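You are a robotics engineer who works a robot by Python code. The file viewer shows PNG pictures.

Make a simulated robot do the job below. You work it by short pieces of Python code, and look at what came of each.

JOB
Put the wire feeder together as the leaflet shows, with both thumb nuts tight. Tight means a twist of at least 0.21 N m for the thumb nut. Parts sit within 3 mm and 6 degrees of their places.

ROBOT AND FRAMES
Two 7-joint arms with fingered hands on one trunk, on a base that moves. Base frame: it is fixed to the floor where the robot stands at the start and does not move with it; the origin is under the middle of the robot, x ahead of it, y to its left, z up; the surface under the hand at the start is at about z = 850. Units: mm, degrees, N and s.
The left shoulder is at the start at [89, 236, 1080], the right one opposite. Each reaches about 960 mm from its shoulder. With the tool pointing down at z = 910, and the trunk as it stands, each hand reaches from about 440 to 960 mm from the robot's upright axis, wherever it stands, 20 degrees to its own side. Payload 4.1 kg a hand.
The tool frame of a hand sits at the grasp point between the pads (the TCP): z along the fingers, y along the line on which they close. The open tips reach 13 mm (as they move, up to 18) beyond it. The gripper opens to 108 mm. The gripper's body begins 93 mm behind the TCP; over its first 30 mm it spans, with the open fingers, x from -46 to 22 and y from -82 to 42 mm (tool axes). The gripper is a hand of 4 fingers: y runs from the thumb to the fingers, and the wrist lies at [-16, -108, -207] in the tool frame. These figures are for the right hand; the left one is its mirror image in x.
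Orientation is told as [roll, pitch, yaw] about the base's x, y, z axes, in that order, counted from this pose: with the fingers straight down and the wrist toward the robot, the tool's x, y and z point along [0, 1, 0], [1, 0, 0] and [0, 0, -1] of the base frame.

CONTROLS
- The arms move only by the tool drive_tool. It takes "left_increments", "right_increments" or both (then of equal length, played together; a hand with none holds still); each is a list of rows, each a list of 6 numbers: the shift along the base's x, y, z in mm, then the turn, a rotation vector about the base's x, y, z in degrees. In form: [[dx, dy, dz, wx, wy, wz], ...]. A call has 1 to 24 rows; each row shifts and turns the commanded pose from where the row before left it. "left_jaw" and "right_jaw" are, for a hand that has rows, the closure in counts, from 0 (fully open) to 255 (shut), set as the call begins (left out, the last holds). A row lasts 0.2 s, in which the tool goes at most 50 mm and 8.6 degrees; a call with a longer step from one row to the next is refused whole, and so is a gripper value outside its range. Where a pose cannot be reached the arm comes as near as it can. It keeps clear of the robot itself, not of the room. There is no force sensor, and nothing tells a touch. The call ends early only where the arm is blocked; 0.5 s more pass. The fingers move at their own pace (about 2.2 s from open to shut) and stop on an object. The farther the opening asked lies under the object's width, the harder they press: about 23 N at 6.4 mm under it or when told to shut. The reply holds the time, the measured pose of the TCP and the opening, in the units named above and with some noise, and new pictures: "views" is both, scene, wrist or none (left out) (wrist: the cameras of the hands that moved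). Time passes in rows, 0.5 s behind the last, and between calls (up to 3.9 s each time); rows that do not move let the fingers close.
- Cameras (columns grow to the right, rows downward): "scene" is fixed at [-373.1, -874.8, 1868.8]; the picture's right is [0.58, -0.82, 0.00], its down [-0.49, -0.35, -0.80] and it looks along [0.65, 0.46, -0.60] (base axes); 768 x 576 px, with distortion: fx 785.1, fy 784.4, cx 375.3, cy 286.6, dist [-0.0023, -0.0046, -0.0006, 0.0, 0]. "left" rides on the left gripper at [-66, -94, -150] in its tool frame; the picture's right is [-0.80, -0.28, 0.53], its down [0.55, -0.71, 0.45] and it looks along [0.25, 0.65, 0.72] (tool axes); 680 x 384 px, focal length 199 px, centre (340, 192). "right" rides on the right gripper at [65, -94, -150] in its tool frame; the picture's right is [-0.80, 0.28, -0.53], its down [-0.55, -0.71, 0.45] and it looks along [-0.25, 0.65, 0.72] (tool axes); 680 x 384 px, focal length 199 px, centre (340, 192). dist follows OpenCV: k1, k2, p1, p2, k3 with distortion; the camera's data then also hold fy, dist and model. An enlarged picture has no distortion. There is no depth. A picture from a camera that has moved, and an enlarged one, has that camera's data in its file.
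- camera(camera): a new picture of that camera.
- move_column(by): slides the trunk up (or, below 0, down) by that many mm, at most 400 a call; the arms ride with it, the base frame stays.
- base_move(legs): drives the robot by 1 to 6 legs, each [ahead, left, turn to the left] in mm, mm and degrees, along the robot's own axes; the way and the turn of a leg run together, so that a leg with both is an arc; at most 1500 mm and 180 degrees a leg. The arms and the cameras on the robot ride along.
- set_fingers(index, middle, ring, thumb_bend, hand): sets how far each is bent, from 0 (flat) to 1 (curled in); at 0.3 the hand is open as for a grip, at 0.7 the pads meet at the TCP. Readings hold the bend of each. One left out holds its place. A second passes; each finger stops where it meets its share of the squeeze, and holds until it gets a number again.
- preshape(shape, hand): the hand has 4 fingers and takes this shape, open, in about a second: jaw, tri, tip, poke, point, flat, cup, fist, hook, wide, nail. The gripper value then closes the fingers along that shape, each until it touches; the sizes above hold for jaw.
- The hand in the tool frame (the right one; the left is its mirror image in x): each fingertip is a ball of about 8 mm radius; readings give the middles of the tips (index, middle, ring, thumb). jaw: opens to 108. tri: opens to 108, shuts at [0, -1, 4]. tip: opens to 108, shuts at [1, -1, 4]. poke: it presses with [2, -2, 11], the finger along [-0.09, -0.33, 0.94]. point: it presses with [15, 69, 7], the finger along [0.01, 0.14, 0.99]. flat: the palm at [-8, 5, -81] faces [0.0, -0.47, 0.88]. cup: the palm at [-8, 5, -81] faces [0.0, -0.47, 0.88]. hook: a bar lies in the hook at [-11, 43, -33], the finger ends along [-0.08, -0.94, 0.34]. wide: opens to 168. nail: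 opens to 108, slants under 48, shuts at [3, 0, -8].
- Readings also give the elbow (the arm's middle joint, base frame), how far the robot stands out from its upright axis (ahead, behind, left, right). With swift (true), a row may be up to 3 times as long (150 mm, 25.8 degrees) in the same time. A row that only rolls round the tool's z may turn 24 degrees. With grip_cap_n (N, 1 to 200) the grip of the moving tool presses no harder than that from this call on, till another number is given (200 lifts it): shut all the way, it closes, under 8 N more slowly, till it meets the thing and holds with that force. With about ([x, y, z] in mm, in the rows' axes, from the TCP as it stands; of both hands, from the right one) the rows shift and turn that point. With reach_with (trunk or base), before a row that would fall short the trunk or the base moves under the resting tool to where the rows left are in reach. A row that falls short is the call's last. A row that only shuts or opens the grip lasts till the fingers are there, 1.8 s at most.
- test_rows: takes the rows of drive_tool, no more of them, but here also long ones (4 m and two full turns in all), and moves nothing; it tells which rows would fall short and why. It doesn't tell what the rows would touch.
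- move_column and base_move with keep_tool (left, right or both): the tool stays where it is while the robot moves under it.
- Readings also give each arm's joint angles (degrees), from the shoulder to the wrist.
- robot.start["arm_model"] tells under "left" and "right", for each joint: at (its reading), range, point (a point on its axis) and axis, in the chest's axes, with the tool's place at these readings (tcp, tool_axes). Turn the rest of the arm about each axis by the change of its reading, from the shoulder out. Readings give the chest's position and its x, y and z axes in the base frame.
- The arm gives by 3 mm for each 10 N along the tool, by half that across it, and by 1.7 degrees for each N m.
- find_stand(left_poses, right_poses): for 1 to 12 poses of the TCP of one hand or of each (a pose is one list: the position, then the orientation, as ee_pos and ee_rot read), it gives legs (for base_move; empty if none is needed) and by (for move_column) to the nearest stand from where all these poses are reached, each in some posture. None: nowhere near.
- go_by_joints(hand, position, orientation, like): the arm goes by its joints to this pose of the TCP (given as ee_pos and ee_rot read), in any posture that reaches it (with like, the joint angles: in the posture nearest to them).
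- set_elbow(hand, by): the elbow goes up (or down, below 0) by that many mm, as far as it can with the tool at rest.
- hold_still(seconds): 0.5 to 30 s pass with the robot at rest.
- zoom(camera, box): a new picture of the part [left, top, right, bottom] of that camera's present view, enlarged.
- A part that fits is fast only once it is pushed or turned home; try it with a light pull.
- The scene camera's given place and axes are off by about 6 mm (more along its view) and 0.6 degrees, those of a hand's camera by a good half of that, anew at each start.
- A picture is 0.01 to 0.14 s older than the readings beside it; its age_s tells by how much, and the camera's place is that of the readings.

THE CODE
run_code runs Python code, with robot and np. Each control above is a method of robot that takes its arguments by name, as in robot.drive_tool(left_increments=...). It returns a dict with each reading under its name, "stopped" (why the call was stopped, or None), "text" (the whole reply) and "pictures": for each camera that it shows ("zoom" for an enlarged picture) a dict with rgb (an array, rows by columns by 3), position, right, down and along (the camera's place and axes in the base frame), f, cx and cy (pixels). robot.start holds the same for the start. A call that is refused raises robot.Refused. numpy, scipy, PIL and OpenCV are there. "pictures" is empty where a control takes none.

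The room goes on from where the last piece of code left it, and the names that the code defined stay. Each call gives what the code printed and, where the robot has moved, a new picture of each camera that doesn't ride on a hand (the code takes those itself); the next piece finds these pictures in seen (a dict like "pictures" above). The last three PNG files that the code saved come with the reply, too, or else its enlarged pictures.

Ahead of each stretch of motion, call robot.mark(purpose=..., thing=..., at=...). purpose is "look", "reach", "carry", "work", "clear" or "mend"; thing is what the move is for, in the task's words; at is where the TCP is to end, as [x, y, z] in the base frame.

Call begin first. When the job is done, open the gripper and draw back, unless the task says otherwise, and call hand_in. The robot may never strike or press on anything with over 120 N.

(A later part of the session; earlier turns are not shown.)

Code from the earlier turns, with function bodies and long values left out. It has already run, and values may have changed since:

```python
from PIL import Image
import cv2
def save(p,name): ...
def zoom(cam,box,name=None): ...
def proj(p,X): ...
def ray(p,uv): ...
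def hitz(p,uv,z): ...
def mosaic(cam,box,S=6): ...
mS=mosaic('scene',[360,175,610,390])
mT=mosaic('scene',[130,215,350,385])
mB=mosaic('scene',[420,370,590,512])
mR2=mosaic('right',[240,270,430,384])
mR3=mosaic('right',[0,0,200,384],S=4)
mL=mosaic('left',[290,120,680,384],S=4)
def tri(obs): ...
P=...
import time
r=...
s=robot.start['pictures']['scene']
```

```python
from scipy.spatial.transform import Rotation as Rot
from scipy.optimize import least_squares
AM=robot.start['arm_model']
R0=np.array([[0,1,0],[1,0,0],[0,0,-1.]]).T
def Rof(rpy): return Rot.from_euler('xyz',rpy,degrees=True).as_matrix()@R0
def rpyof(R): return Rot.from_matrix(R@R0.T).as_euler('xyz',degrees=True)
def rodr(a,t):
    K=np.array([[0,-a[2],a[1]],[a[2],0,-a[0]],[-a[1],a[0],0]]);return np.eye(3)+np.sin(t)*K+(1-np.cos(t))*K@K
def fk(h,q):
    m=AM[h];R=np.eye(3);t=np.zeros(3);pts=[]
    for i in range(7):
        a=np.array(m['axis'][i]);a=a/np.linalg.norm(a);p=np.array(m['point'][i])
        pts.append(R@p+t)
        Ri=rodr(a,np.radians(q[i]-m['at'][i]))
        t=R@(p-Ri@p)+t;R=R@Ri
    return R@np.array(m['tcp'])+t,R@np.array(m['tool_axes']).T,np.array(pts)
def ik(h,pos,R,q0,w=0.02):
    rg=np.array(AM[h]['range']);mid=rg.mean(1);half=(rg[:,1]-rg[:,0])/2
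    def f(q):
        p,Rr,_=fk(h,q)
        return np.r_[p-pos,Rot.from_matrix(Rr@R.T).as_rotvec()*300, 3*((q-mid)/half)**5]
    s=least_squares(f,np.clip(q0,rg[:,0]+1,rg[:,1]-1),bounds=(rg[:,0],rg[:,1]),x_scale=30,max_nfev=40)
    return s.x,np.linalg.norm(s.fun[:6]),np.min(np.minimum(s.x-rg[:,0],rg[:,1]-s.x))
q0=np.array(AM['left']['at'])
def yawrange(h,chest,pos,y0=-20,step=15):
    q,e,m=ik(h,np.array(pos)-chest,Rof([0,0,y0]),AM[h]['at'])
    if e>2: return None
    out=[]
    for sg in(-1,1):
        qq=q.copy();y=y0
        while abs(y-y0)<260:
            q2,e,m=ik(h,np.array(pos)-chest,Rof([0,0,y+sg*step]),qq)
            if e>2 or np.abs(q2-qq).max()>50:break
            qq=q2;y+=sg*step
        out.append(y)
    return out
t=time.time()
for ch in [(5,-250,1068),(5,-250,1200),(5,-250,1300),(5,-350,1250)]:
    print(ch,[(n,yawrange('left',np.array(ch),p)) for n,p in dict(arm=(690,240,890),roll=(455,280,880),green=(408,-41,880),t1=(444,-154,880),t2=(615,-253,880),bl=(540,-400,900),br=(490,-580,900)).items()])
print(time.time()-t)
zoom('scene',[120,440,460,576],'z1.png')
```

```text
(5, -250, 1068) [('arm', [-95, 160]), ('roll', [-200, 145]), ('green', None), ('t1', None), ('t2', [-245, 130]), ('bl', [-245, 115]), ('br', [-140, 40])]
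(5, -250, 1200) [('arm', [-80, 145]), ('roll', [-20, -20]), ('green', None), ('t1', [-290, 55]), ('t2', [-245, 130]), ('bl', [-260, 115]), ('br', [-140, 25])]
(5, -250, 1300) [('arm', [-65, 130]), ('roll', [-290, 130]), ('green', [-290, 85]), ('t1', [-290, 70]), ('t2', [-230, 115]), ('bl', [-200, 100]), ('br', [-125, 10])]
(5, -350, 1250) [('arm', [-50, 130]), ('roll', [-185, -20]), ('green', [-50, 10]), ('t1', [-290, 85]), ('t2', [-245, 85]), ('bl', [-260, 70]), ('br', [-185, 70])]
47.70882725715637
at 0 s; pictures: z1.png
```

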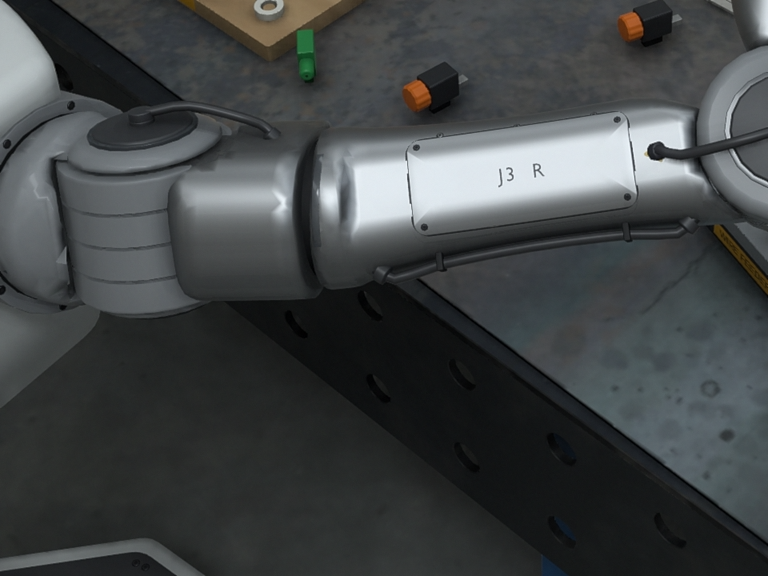

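```python
def height(p,top,bot,z):
    B=hitz(p,bot,z); d=ray(p,top); o=p['position']
    t=((B-o)[:2]@d[:2])/(d[:2]@d[:2]); return (o+t*d)[2]-z
def topxy(p,top,h): return hitz(p,top,h)
zb=890
F=dict(hex=(483,441),piv=(687,475),pin=(764,558),postB=(611,240),postF=(279,392))
slotG=[(628,533),(656,517),(702,564),(675,580)]
slotT=[(670,341),(724,314),(745,334),(691,361)]
W={k:hitz(mB,v,zb) for k,v in F.items()}
vv=W['postB']-W['postF'];print(vv,np.linalg.norm(vv),np.degrees(np.arctan2(vv[1],vv[0])));vv/=np.linalg.norm(vv);uu=np.array([vv[1],-vv[0],0]);O=(W['postB']+W['postF'])/2
print(O)
loc=lambda X:np.array([(X-O)@uu,(X-O)@vv])
for k in W:print(k,loc(W[k]))
for S in(slotG,slotT,[(459,347),(481,333)],[(505,742),(953,510),(740,628),(900,447),(300,500)]):print([loc(hitz(mB,u,zb)) for u in S])
for k,t_ in dict(hex=(493,355),piv=(692,436),pin=(766,537),postB=(637,72)).items():print(k,height(mB,t_,F[k],zb))
print('hexbody',height(mB,(490,386),F['hex'],zb),'post shoulder',height(mB,(633,103),F['postB'],zb))
def mmpp(p,X): return ((X-p['position'])@p['along'])/p['f']
print('scale',mmpp(mB,W['hex']),mmpp(mB,W['piv']),mmpp(mB,W['postB']))
zt=866
T=dict(dr1=((174,368),(177,397),114),dr2=((288,440),(291,470),117),pr1=((405,515),(409,547),117),pr2=((531,597),(533,629),120),sp1=((654,696),(655,711),80),sp2=((782,616),(782,631),79),
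 yc1=((602,345),(604,369),63),yc2=((685,395),(687,418),64),bc1=((720,284),(721,306),61),bc2=((841,214),(842,237),60),n1=((415,208),(421,258),87),n2=((510,264),(516,315),88))
for k,(a,b,w) in T.items():
    X=hitz(mT,b,zt);print(k,X,'h',round(height(mT,a,b,zt),1),'d',round(w*mmpp(mT,X),1))
for uv,z in [((195,568),300),((195,568),400),((365,572),600),((365,572),500)]: print(hitz(s,uv,z))
```

```text
[105.4 -48.4   0. ] 115.9360185180271 -24.67021153882149
[ 496.1 -505.1  890. ]
hex [ 42.5 -20. ]
piv [79.9 20.6]
pin [112.8  19.9]
postB [-0. 58.]
postF [  0. -58.]
[array([87.9, -6.1]), array([87.3,  3.9]), array([106.2,   4.2]), array([106.9,  -5.5])]
[array([39.1, 47.8]), array([38.6, 67.5]), array([47.5, 67.7]), array([47.9, 48.1])]
[array([11.4, -4.7]), array([10.2,  3.8])]
[array([126.8, -77. ]), array([125.3,  74.8]), array([128. ,  -0.9]), array([101.1,  77.4]), array([ 34.6, -75.6])]
hex 33.89570790878497
piv 15.381378562390637
pin 8.182316257158277
postB 66.1113121489085
hexbody 21.840516780648613 post shoulder 54.25962515001652
scale 0.2734464791230297 0.2713846113376435 0.28630871371443467
dr1 [464.8 288.4 866. ] h 12.6 d 40.8
dr2 [458.3 223.1 866. ] h 13.0 d 41.0
pr1 [451.2 157.8 866. ] h 13.8 d 40.2
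pr2 [443.8  91.5 866. ] h 13.6 d 40.3
sp1 [436.2  28.7 866. ] h 6.4 d 26.3
sp2 [491.4  22.6 866. ] h 6.4 d 26.5
yc1 [565.7 175.6 866. ] h 10.6 d 22.7
yc2 [561.2 130.8 866. ] h 10.1 d 22.8
bc1 [619.3 168.  866. ] h 9.8 d 22.4
bc2 [678.7 161.5 866. ] h 10.4 d 22.5
n1 [577.4 280.3 866. ] h 22.4 d 32.4
n2 [571.5 225.4 866. ] h 22.7 d 32.3
[235.2  55.  300. ]
[196.4  -4.3 400. ]
[ 291.5 -380.2  600. ]
[ 343.9 -341.3  500. ]
at 0 s; pictures: none, as the robot has not moved
```

```python
r=robot.test_rows(left_increments=[[0,0,0,0,0,0]]); print(r['text'])
poses=[[690,240,890,0,0,-6],[455,285,880,0,0,-6],[408,-41,880,0,0,-43],[444,-154,880,0,0,65],[615,-253,880,0,0,60],[540,-400,900,0,0,-24],[460,-595,900,0,0,-24],[480,-545,910,0,0,-114],[490,-585,910,0,0,-69],[520,-465,910,0,0,-114]]
r=robot.find_stand(left_poses=poses); print(r['text'])
r=robot.find_stand(right_poses=poses); print(r['text'])
```

```text
every row is in reach
left fingertips at the last pose, as now bent (base frame): [[708.0, 170.0, 975.0], [709.0, 189.0, 975.0], [709.0, 207.0, 979.0], [586.0, 186.0, 977.0]]
legs: [[0.0, -300.0, 0.0]]
by: 0.0
legs: [[75.0, 75.0, 0.0]]
by: 100.0
at 0 s; pictures: scene
```

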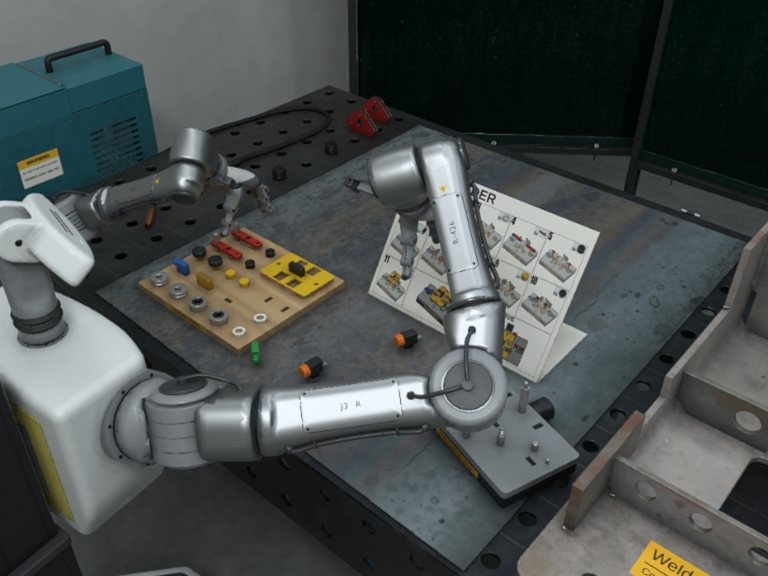

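```python
def fkJ(h,q):
    m=AM[h];R=np.eye(3);t=np.zeros(3);pts=[];ax=[]
    for i in range(7):
        a=np.array(m['axis'][i]);a=a/np.linalg.norm(a);p=np.array(m['point'][i])
        pts.append(R@p+t);ax.append(R@a)
        Ri=rodr(a,np.radians(q[i]-m['at'][i]))
        t=R@(p-Ri@p)+t;R=R@Ri
    P=R@np.array(m['tcp'])+t;pts=np.array(pts);ax=np.array(ax)
    J=np.r_[np.cross(ax,P-pts).T,300*ax.T]*np.pi/180
    return P,R@np.array(m['tool_axes']).T,pts,J
def ik(h,pos,R,q0,n=25):
    rg=np.array(AM[h]['range']);mid=rg.mean(1);half=(rg[:,1]-rg[:,0])/2;q=np.array(q0,float)
    for i in range(n):
        P,Rr,pts,J=fkJ(h,q)
        e=np.r_[pos-P,300*cv2.Rodrigues(R@Rr.T)[0].ravel()]
        Jp=J.T@np.linalg.inv(J@J.T+0.05*np.eye(6))
        g=-12*((q-mid)/half)**5 if i<n-4 else np.zeros(7)
        dq=Jp@e+(np.eye(7)-Jp@J)@g
        q=np.clip(q+dq*min(1,20/np.abs(dq).max()),rg[:,0]+1,rg[:,1]-1)
    return q,np.linalg.norm(e),np.min(np.minimum(q-rg[:,0],rg[:,1]-q))
def path(h,chest,q,p0,y0,p1,y1,n=8):
    worst=0;mm=99
    for t in np.linspace(0,1,n+1)[1:]:
        q,e,m=ik(h,np.array(p0)*(1-t)+np.array(p1)*t-chest,Rof([0,0,y0*(1-t)+y1*t]),q,n=12)
        worst=max(worst,e);mm=min(mm,m)
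    return q,worst,mm
seq=[((408,-41,880),-43),((460,-595,910),-24),((510,280,880),-6),((540,-415,910),-24),((436,28,875),-24),((690,240,890),40),((535,-475,910),-114),((690,240,890),-6),((678,161,875),-6),((548,-440,905),21),((444,-154,880),65),((565,-490,910),-114),((615,-253,880),60),((531,-568,910),-114),((465,288,875),-60),((496,-458,910),-114),((460,-535,925),-150),((460,-535,925),30),((660,60,885),-6),((496,-505,960),-114)]
for ch in [(-35,-300,1068),(-35,-300,1170),(-35,-250,1200),(-35,-300,1250)]:
    ch=np.array(ch,float);q=np.array(AM['left']['at']);p0=np.array(AM['left']['tcp'])+ch;y0=0;out=[]
    for p1,y1 in seq:
        q,w,mm=path('left',ch,q,p0,y0,p1,y1);p0,y0=p1,y1;out.append((int(w),int(mm),int(fk('left',q)[2][3][2]+ch[2])))
    print(ch,out)
zoom('scene',[100,500,228,576],'z1.png'); zoom('scene',[300,480,428,576],'z2.png')
```

```text
[ -35. -300. 1068.] [(69, 1, 1128), (86, 1, 1152), (9, 1, 1187), (0, 6, 1120), (43, 1, 1174), (0, 3, 1096), (0, 27, 1077), (0, 34, 1088), (0, 49, 1075), (0, 22, 1194), (14, 1, 1287), (0, 3, 1100), (0, 18, 1194), (0, 26, 1096), (0, 21, 1142), (0, 20, 1052), (0, 25, 1094), (0, 22, 1239), (0, 17, 1146), (0, 26, 1111)]
[ -35. -300. 1170.] [(22, 1, 1163), (41, 1, 1137), (0, 4, 1253), (0, 10, 1113), (0, 2, 1215), (0, 8, 1137), (0, 29, 1126), (0, 36, 1141), (0, 52, 1120), (0, 17, 1171), (35, 1, 1221), (0, 7, 1152), (0, 11, 1170), (0, 21, 1146), (0, 22, 1196), (0, 21, 1089), (0, 24, 1136), (0, 16, 1225), (0, 20, 1191), (0, 28, 1160)]
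[ -35. -250. 1200.] [(13, 1, 1141), (13, 1, 1142), (0, 7, 1261), (0, 12, 1117), (0, 3, 1194), (0, 8, 1143), (0, 31, 1143), (0, 37, 1154), (0, 49, 1126), (0, 16, 1160), (47, 1, 1209), (0, 9, 1164), (0, 9, 1155), (0, 13, 1161), (0, 21, 1223), (0, 20, 1110), (0, 13, 1160), (0, 10, 1207), (0, 21, 1194), (0, 30, 1176)]
[ -35. -300. 1250.] [(0, 4, 1187), (0, 4, 1109), (0, 11, 1286), (0, 17, 1102), (0, 9, 1224), (0, 16, 1157), (0, 34, 1164), (0, 40, 1176), (0, 58, 1149), (0, 12, 1113), (12, 1, 1181), (0, 8, 1190), (0, 3, 1111), (0, 14, 1181), (0, 26, 1222), (0, 25, 1119), (0, 21, 1171), (0, 5, 1163), (0, 13, 1216), (0, 32, 1199)]
at 0 s; pictures: z1.png, z2.png
```

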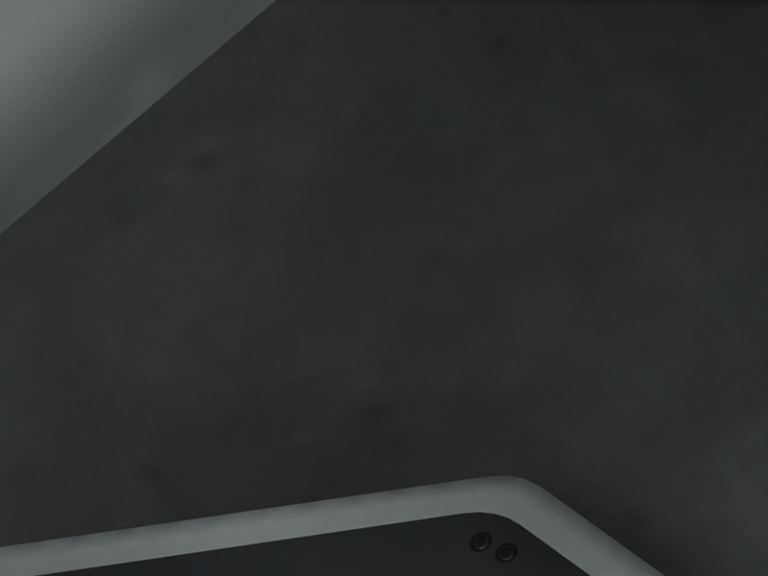

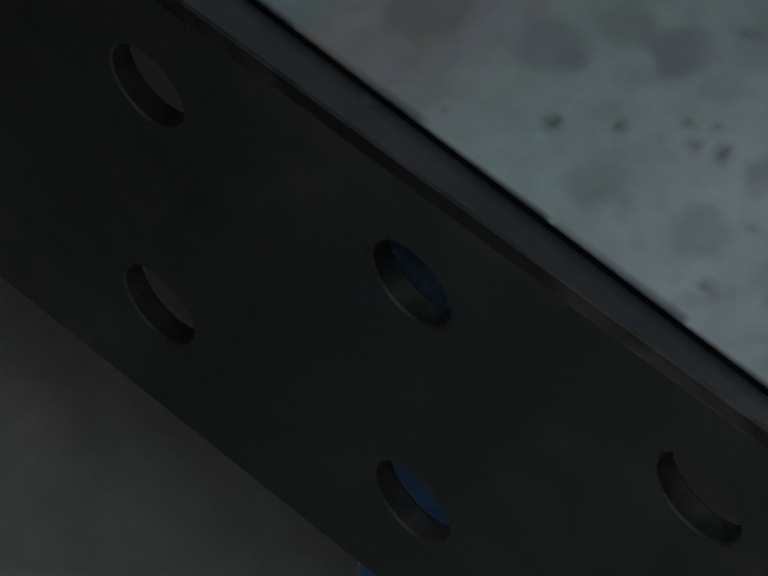

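```python
LOG=[]
def keep(r):
    global last
    last=r; LOG.append({k:v for k,v in r.items() if k!='pictures'}); return r
robot.mark(purpose='reach',thing='stand from which the tray and the wire feeder are in reach',at=[587,-122,1130])
r=keep(robot.move_column(by=150)); print(r['text'])
for c in('left','right'):
    p=robot.camera(camera=c)['pictures'][c]; print(c,p['position'],np.round(p['along'],4).tolist())
mL1=mosaic('left',[290,100,680,384],S=4); save(mL1,'mL1.png')
mR1=mosaic('right',[0,40,440,384],S=4); save(mR1,'mR1.png')
```

```text
time_s: 2.5
left_ee_pos: [649.0, 178.5, 1127.5]
left_ee_rot: [0.1, 0.2, 0.1]
left_opening: 107.4
left_shape: jaw
left_bend: [0.3, 0.3, 0.3, 0.3]
left_fingertips: [[-9.1, 60.8, 3.9], [9.4, 61.1, 4.6], [28.0, 61.9, 0.3], [6.9, -61.5, 2.0]]
left_joint angles: [62.5, 48.7, -37.0, 120.4, 52.6, -104.5, 65.0]
left_elbow: [399.0, 452.1, 1153.6]
right_ee_pos: [583.1, -303.5, 1264.0]
right_ee_rot: [0.2, 0.1, 0.1]
right_opening: 107.8
right_shape: jaw
right_bend: [0.3, 0.3, 0.3, 0.3]
right_fingertips: [[8.7, 61.4, 3.9], [-9.2, 62.6, 4.1], [-28.5, 61.8, -0.2], [-6.9, -60.7, 2.7]]
right_joint angles: [75.0, 75.5, -30.0, 100.0, -100.8, 98.2, -142.2]
right_elbow: [308.3, -547.6, 1296.5]
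trunk travel left (down, up): [-725.0, 215.0]
robot x, y, heading: [-4.1, 6.0, -0.1]
stands out: [731.0, 289.0, 530.0, 627.0]
chest position: [4.4, -1.4, 1215.0]
chest axes: [[1.0, 0.0, -0.0044], [0.0, 1.0, 0.0006], [0.0044, -0.0006, 1.0]]
left [ 554.4  112.7 1278. ] [0.6473, 0.2503, -0.7199]
right [ 490.8 -237.2 1414.2] [0.6469, -0.2483, -0.721]
at 2 s; pictures: scene, mL1.png, mR1.png
```

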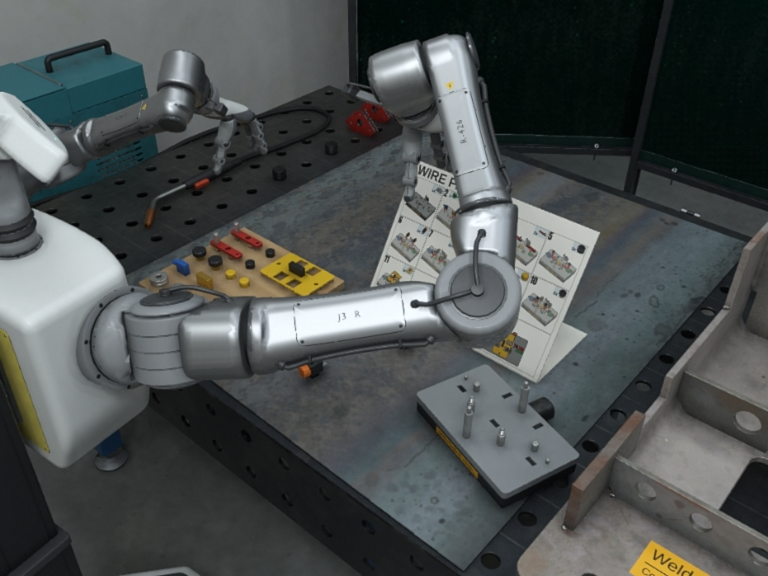

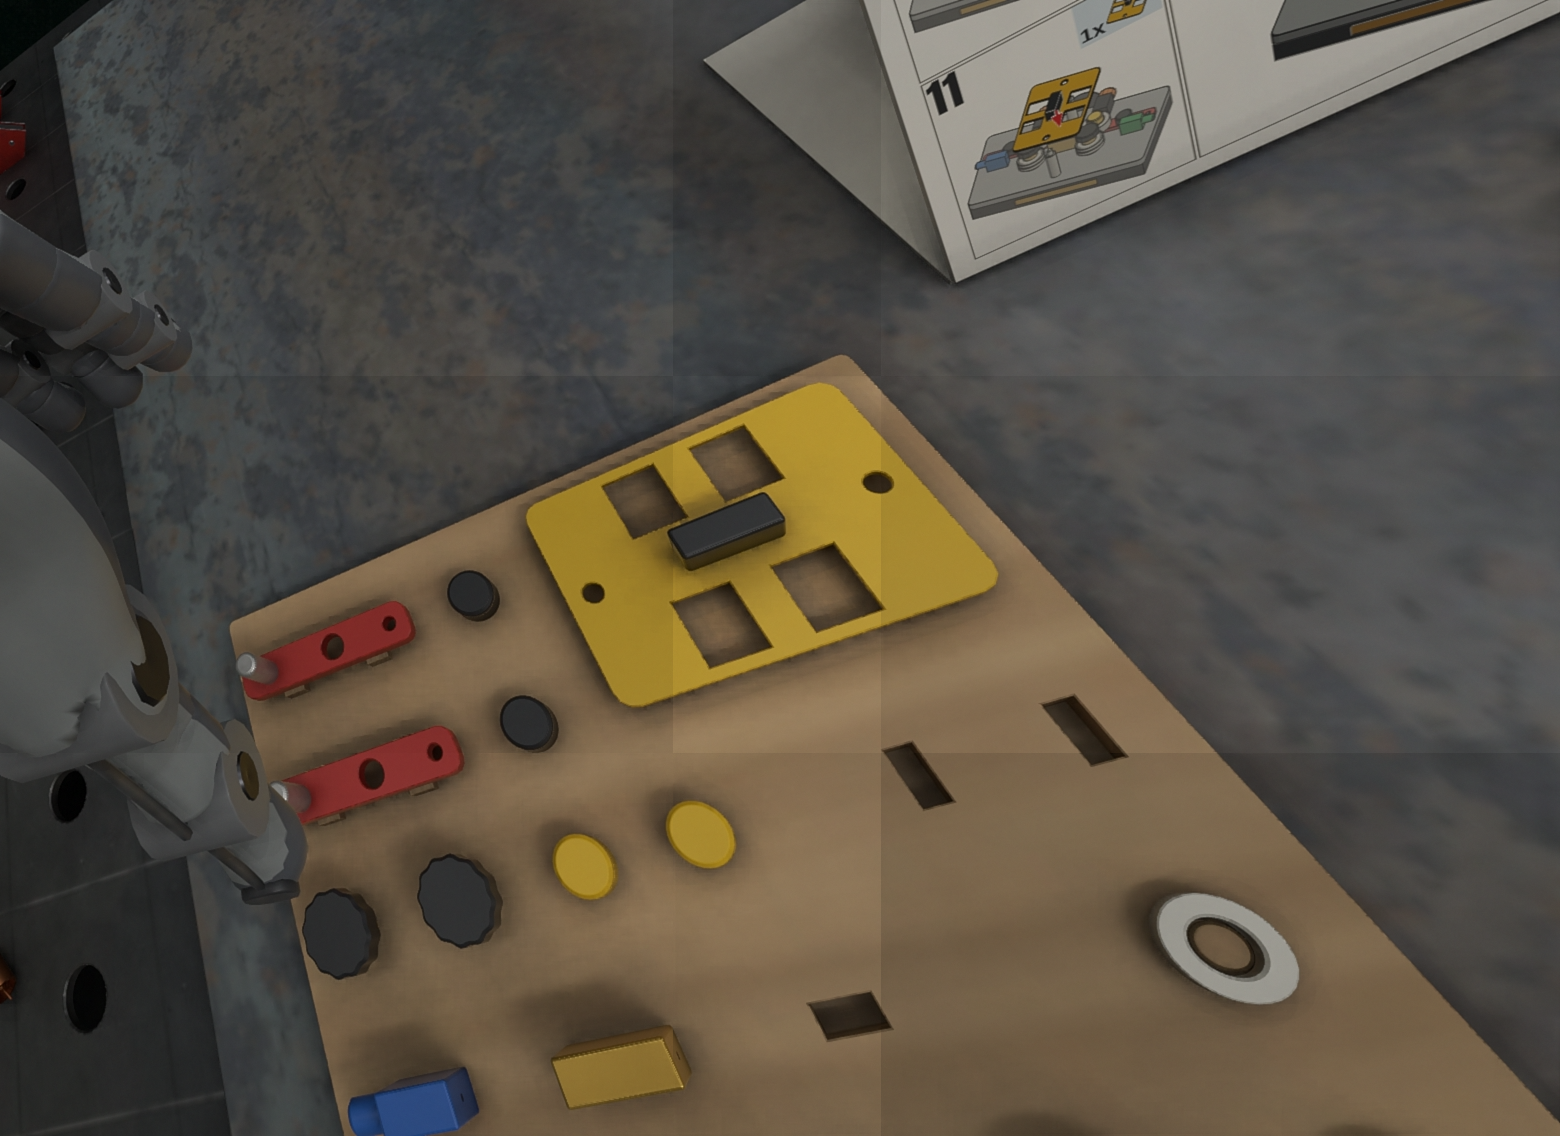

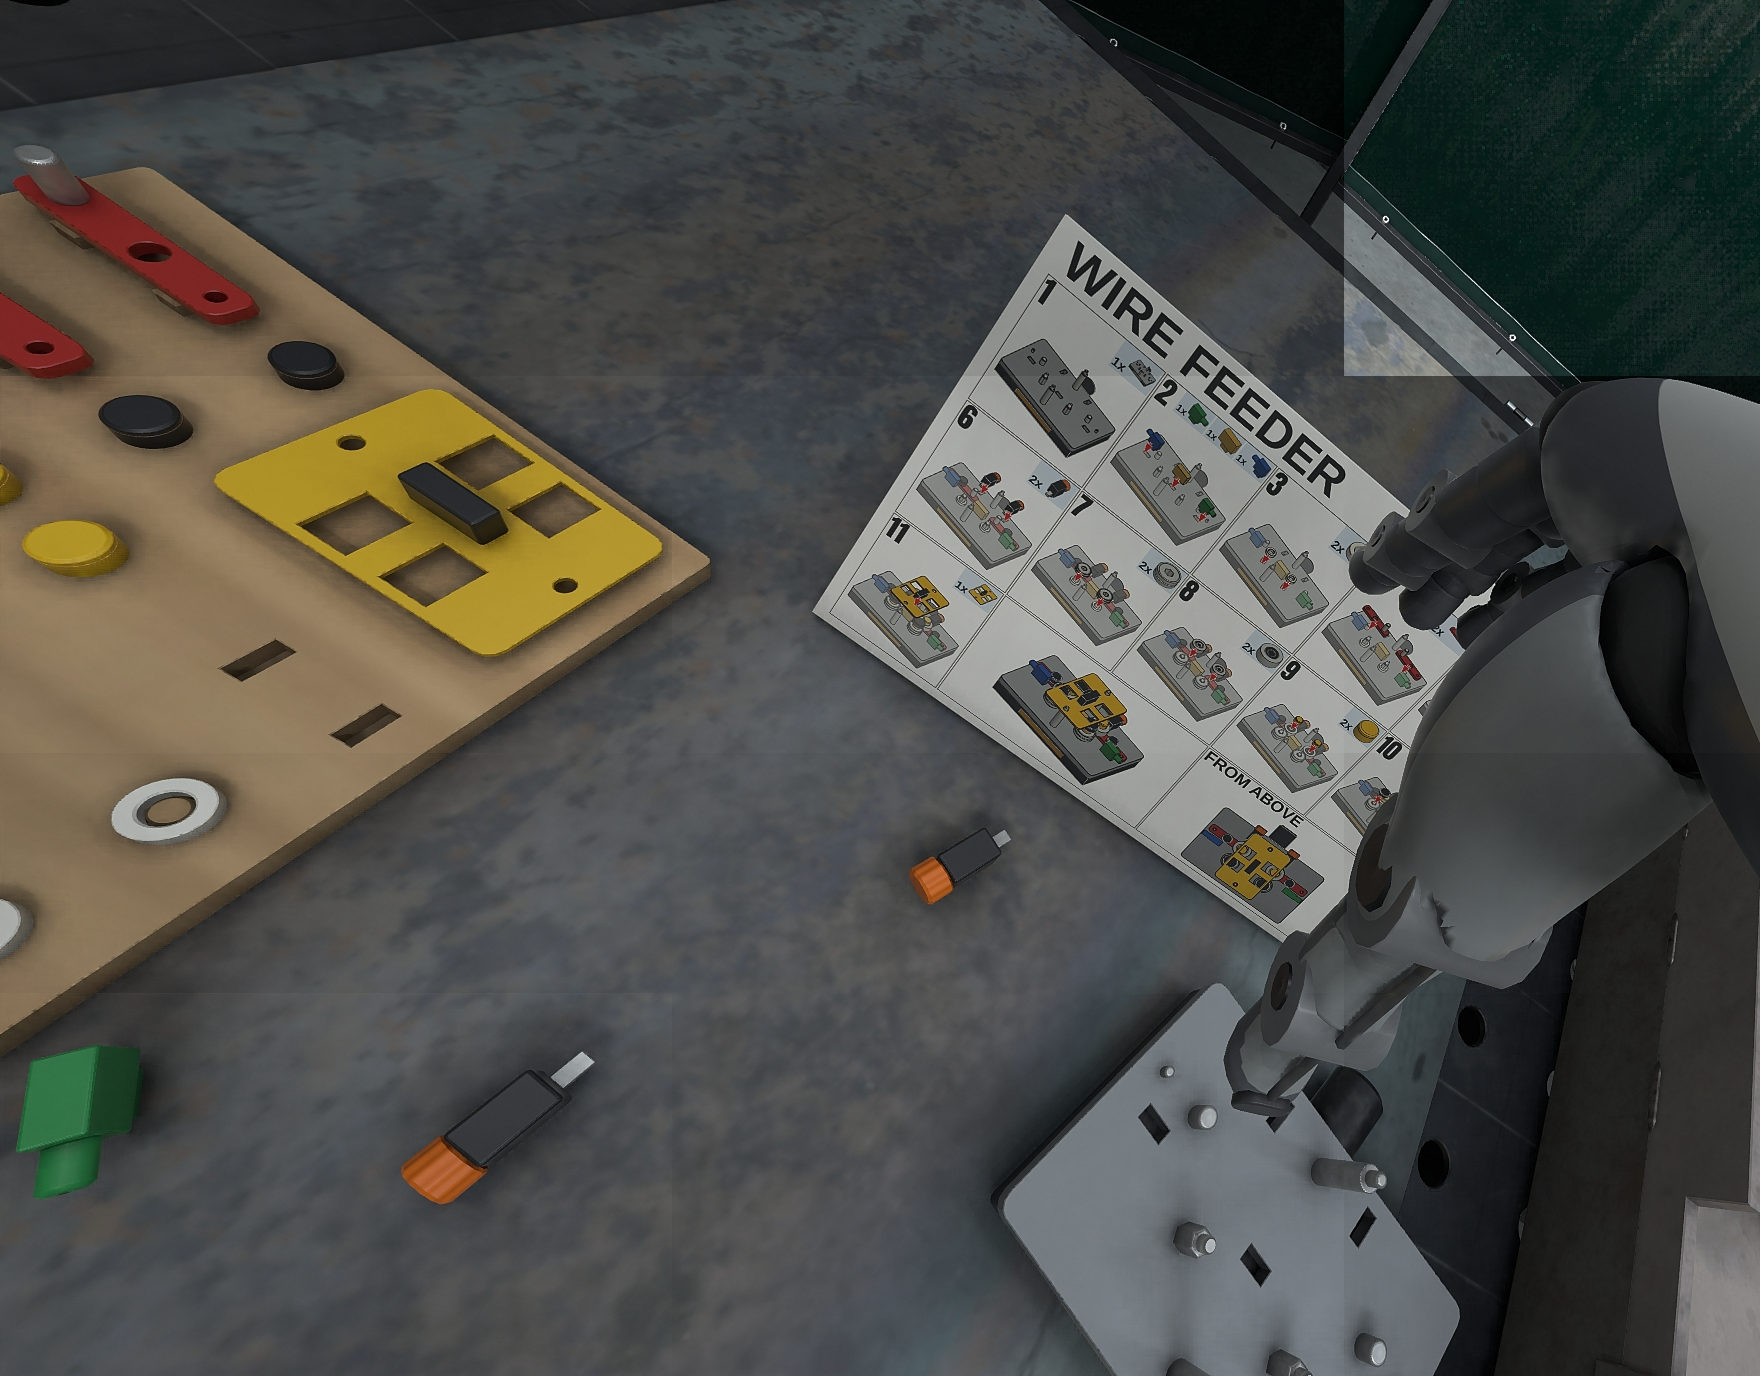

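```python
print(hitz(s,(112,460),10),hitz(s,(112,460),10)-hitz(s,(130,460),10))
mB1=mosaic('scene',[410,355,590,512]); save(mB1,'mB1.png')
p=zoom('right',[258,222,371,286],'z1.png')
Image.fromarray(cv2.resize(p['rgb'][:,200:520],None,fx=3,fy=3,interpolation=cv2.INTER_CUBIC)).rotate(35).save('z1.png')
```

```text
[464.7 703.7  10. ] [-31.8  44.7   0. ]
at 2 s; pictures: mB1.png, z1.png
```

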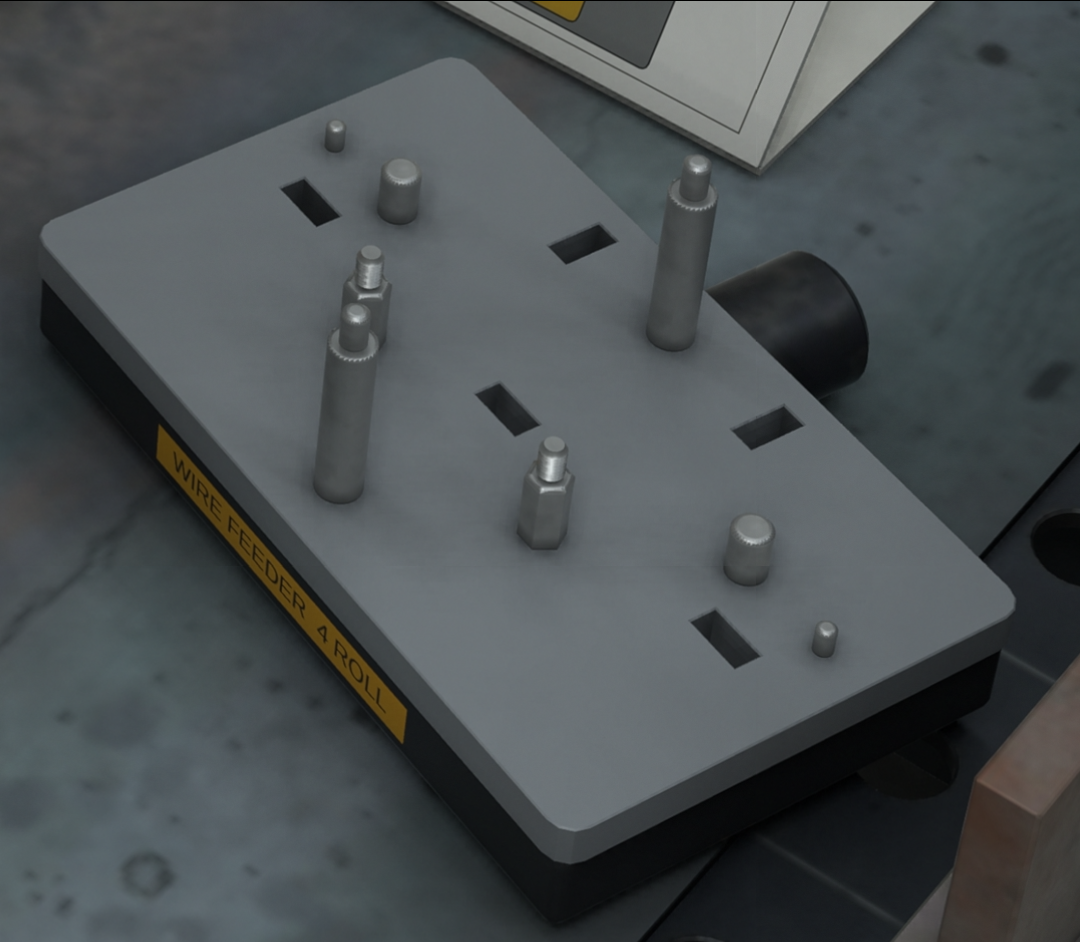

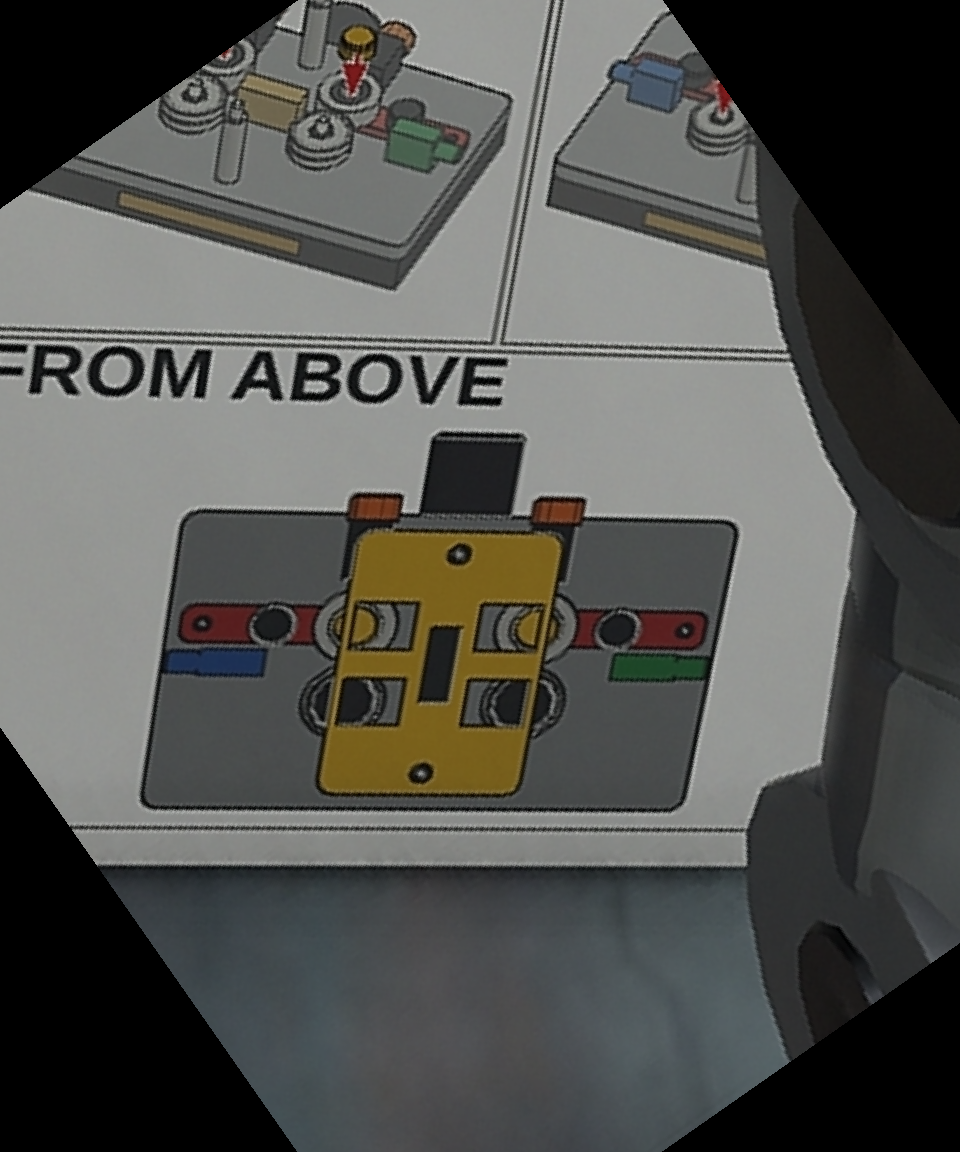

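```python
r=keep(robot.base_move(legs=[[-60,-300,0]])); print(r['text'])
for c in('left','right'):
    p=robot.camera(camera=c)['pictures'][c]; print(c,p['position'],np.round(p['along'],4).tolist())
mL2=mosaic('left',[280,100,680,384],S=4); save(mL2,'mL2.png')
mR2b=mosaic('right',[0,40,440,384],S=4); save(mR2b,'mR2b.png')
```

```text
time_s: 5.0
left_ee_pos: [587.5, -114.5, 1127.9]
left_ee_rot: [0.1, 0.1, 0.3]
left_opening: 107.4
left_shape: jaw
left_bend: [0.3, 0.3, 0.3, 0.3]
left_fingertips: [[-9.1, 60.8, 3.9], [9.4, 61.1, 4.6], [28.0, 61.9, 0.3], [6.9, -61.5, 2.0]]
left_joint angles: [62.5, 48.7, -36.9, 120.6, 52.7, -104.6, 65.1]
left_elbow: [336.8, 156.1, 1157.4]
right_ee_pos: [525.1, -597.6, 1264.9]
right_ee_rot: [0.0, 0.0, 0.2]
right_opening: 107.8
right_shape: jaw
right_bend: [0.3, 0.3, 0.3, 0.3]
right_fingertips: [[8.7, 61.4, 3.9], [-9.2, 62.6, 4.1], [-28.5, 61.8, -0.2], [-6.9, -60.7, 2.7]]
right_joint angles: [75.0, 75.6, -30.0, 100.1, -100.7, 98.3, -142.2]
right_elbow: [248.7, -841.0, 1302.5]
trunk travel left (down, up): [-723.0, 217.0]
robot x, y, heading: [-60.4, -294.2, 0.4]
stands out: [729.0, 289.0, 530.0, 629.0]
chest position: [-54.2, -297.9, 1215.9]
chest axes: [[1.0, 0.0055, -0.004], [-0.0055, 1.0, 0.0015], [0.004, -0.0015, 1.0]]
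left [ 493.2 -181.7 1279.6] [0.6462, 0.2542, -0.7196]
right [ 431.1 -532.9 1415.6] [0.6496, -0.2442, -0.72]
at 5 s; pictures: scene, mL2.png, mR2b.png
```

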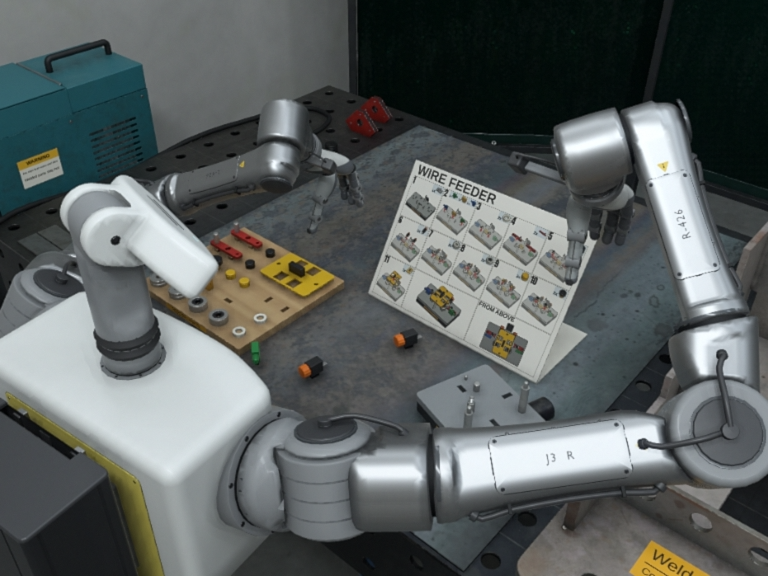

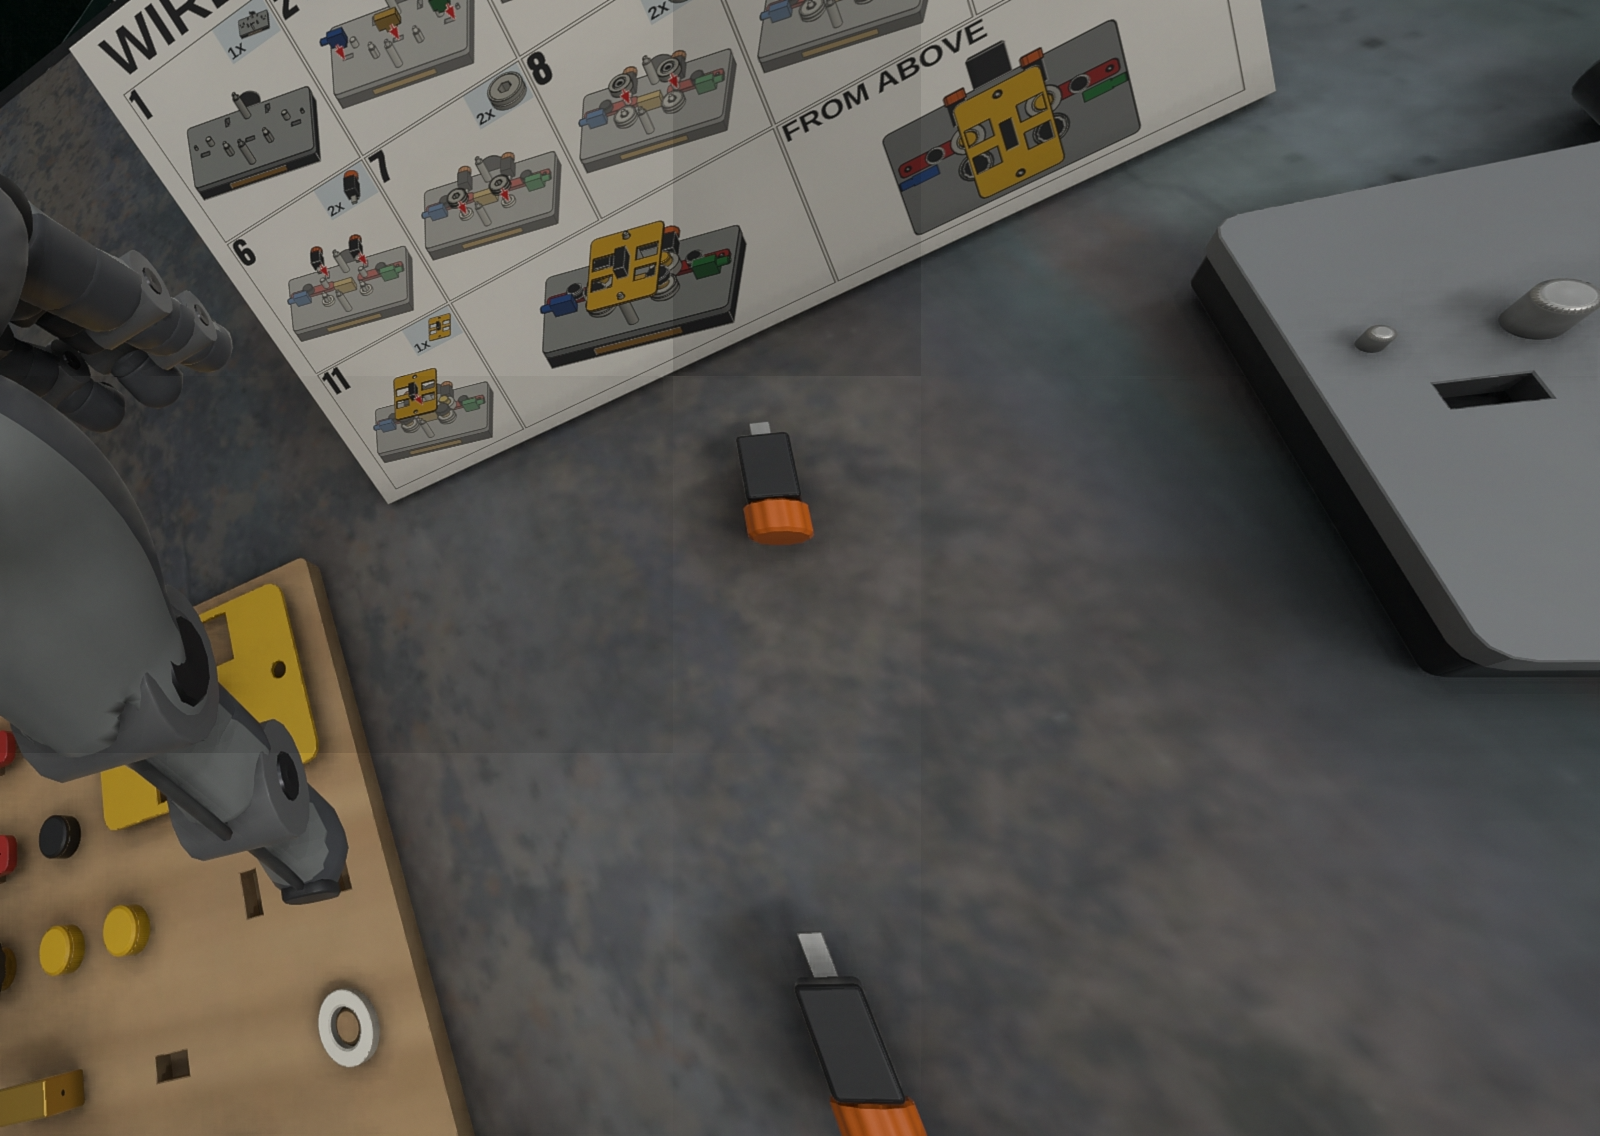

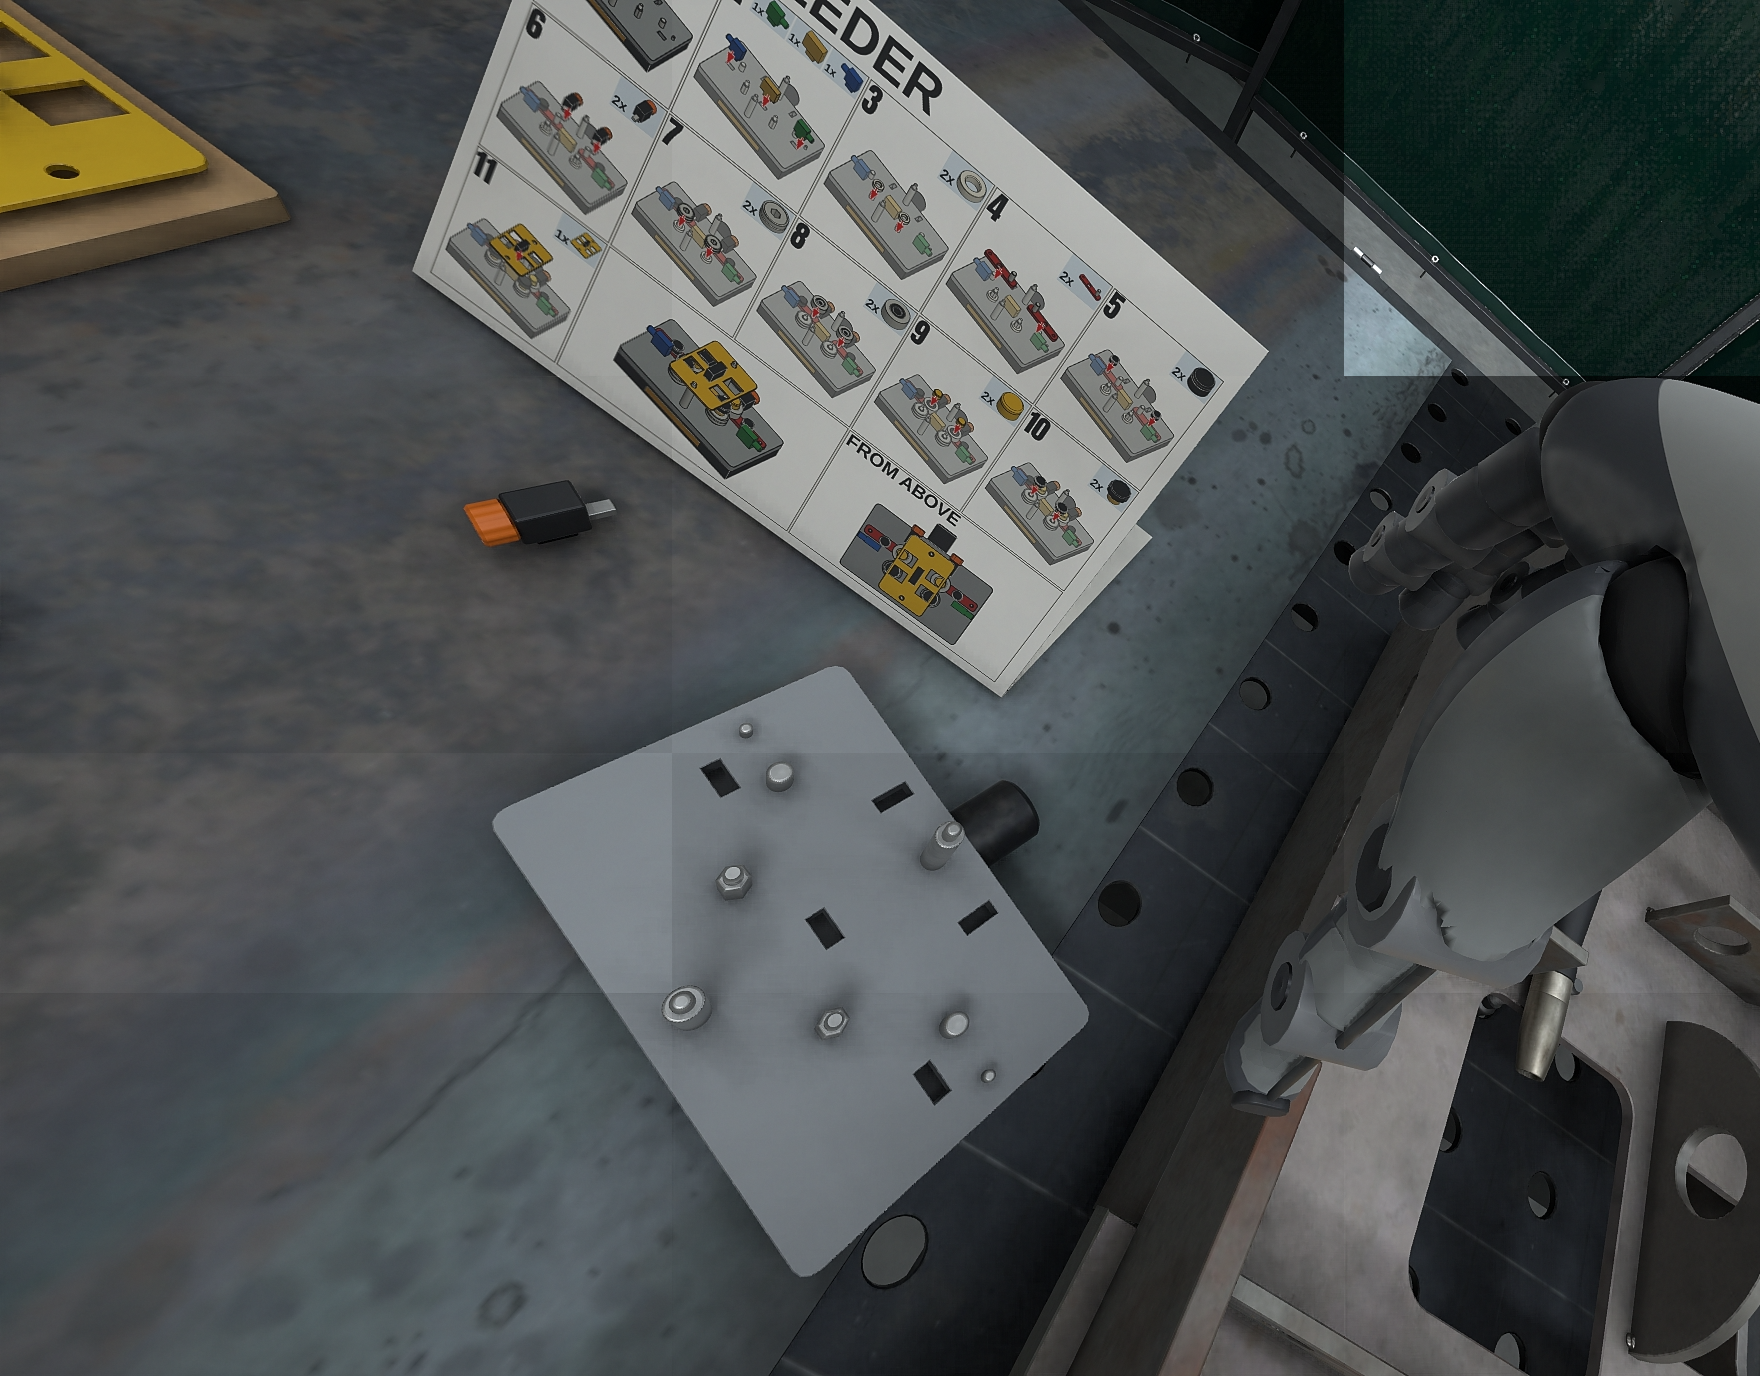

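```python
mRF=mosaic('right',[118,200,278,362]); save(mRF,'mRF.png')
mSh=mosaic('scene',[255,95,383,240]); save(mSh,'mSh.png')
mSl=mosaic('scene',[365,155,605,385]); save(mSl,'mSl.png')
```

```text
at 5 s; pictures: mRF.png, mSh.png, mSl.png
```

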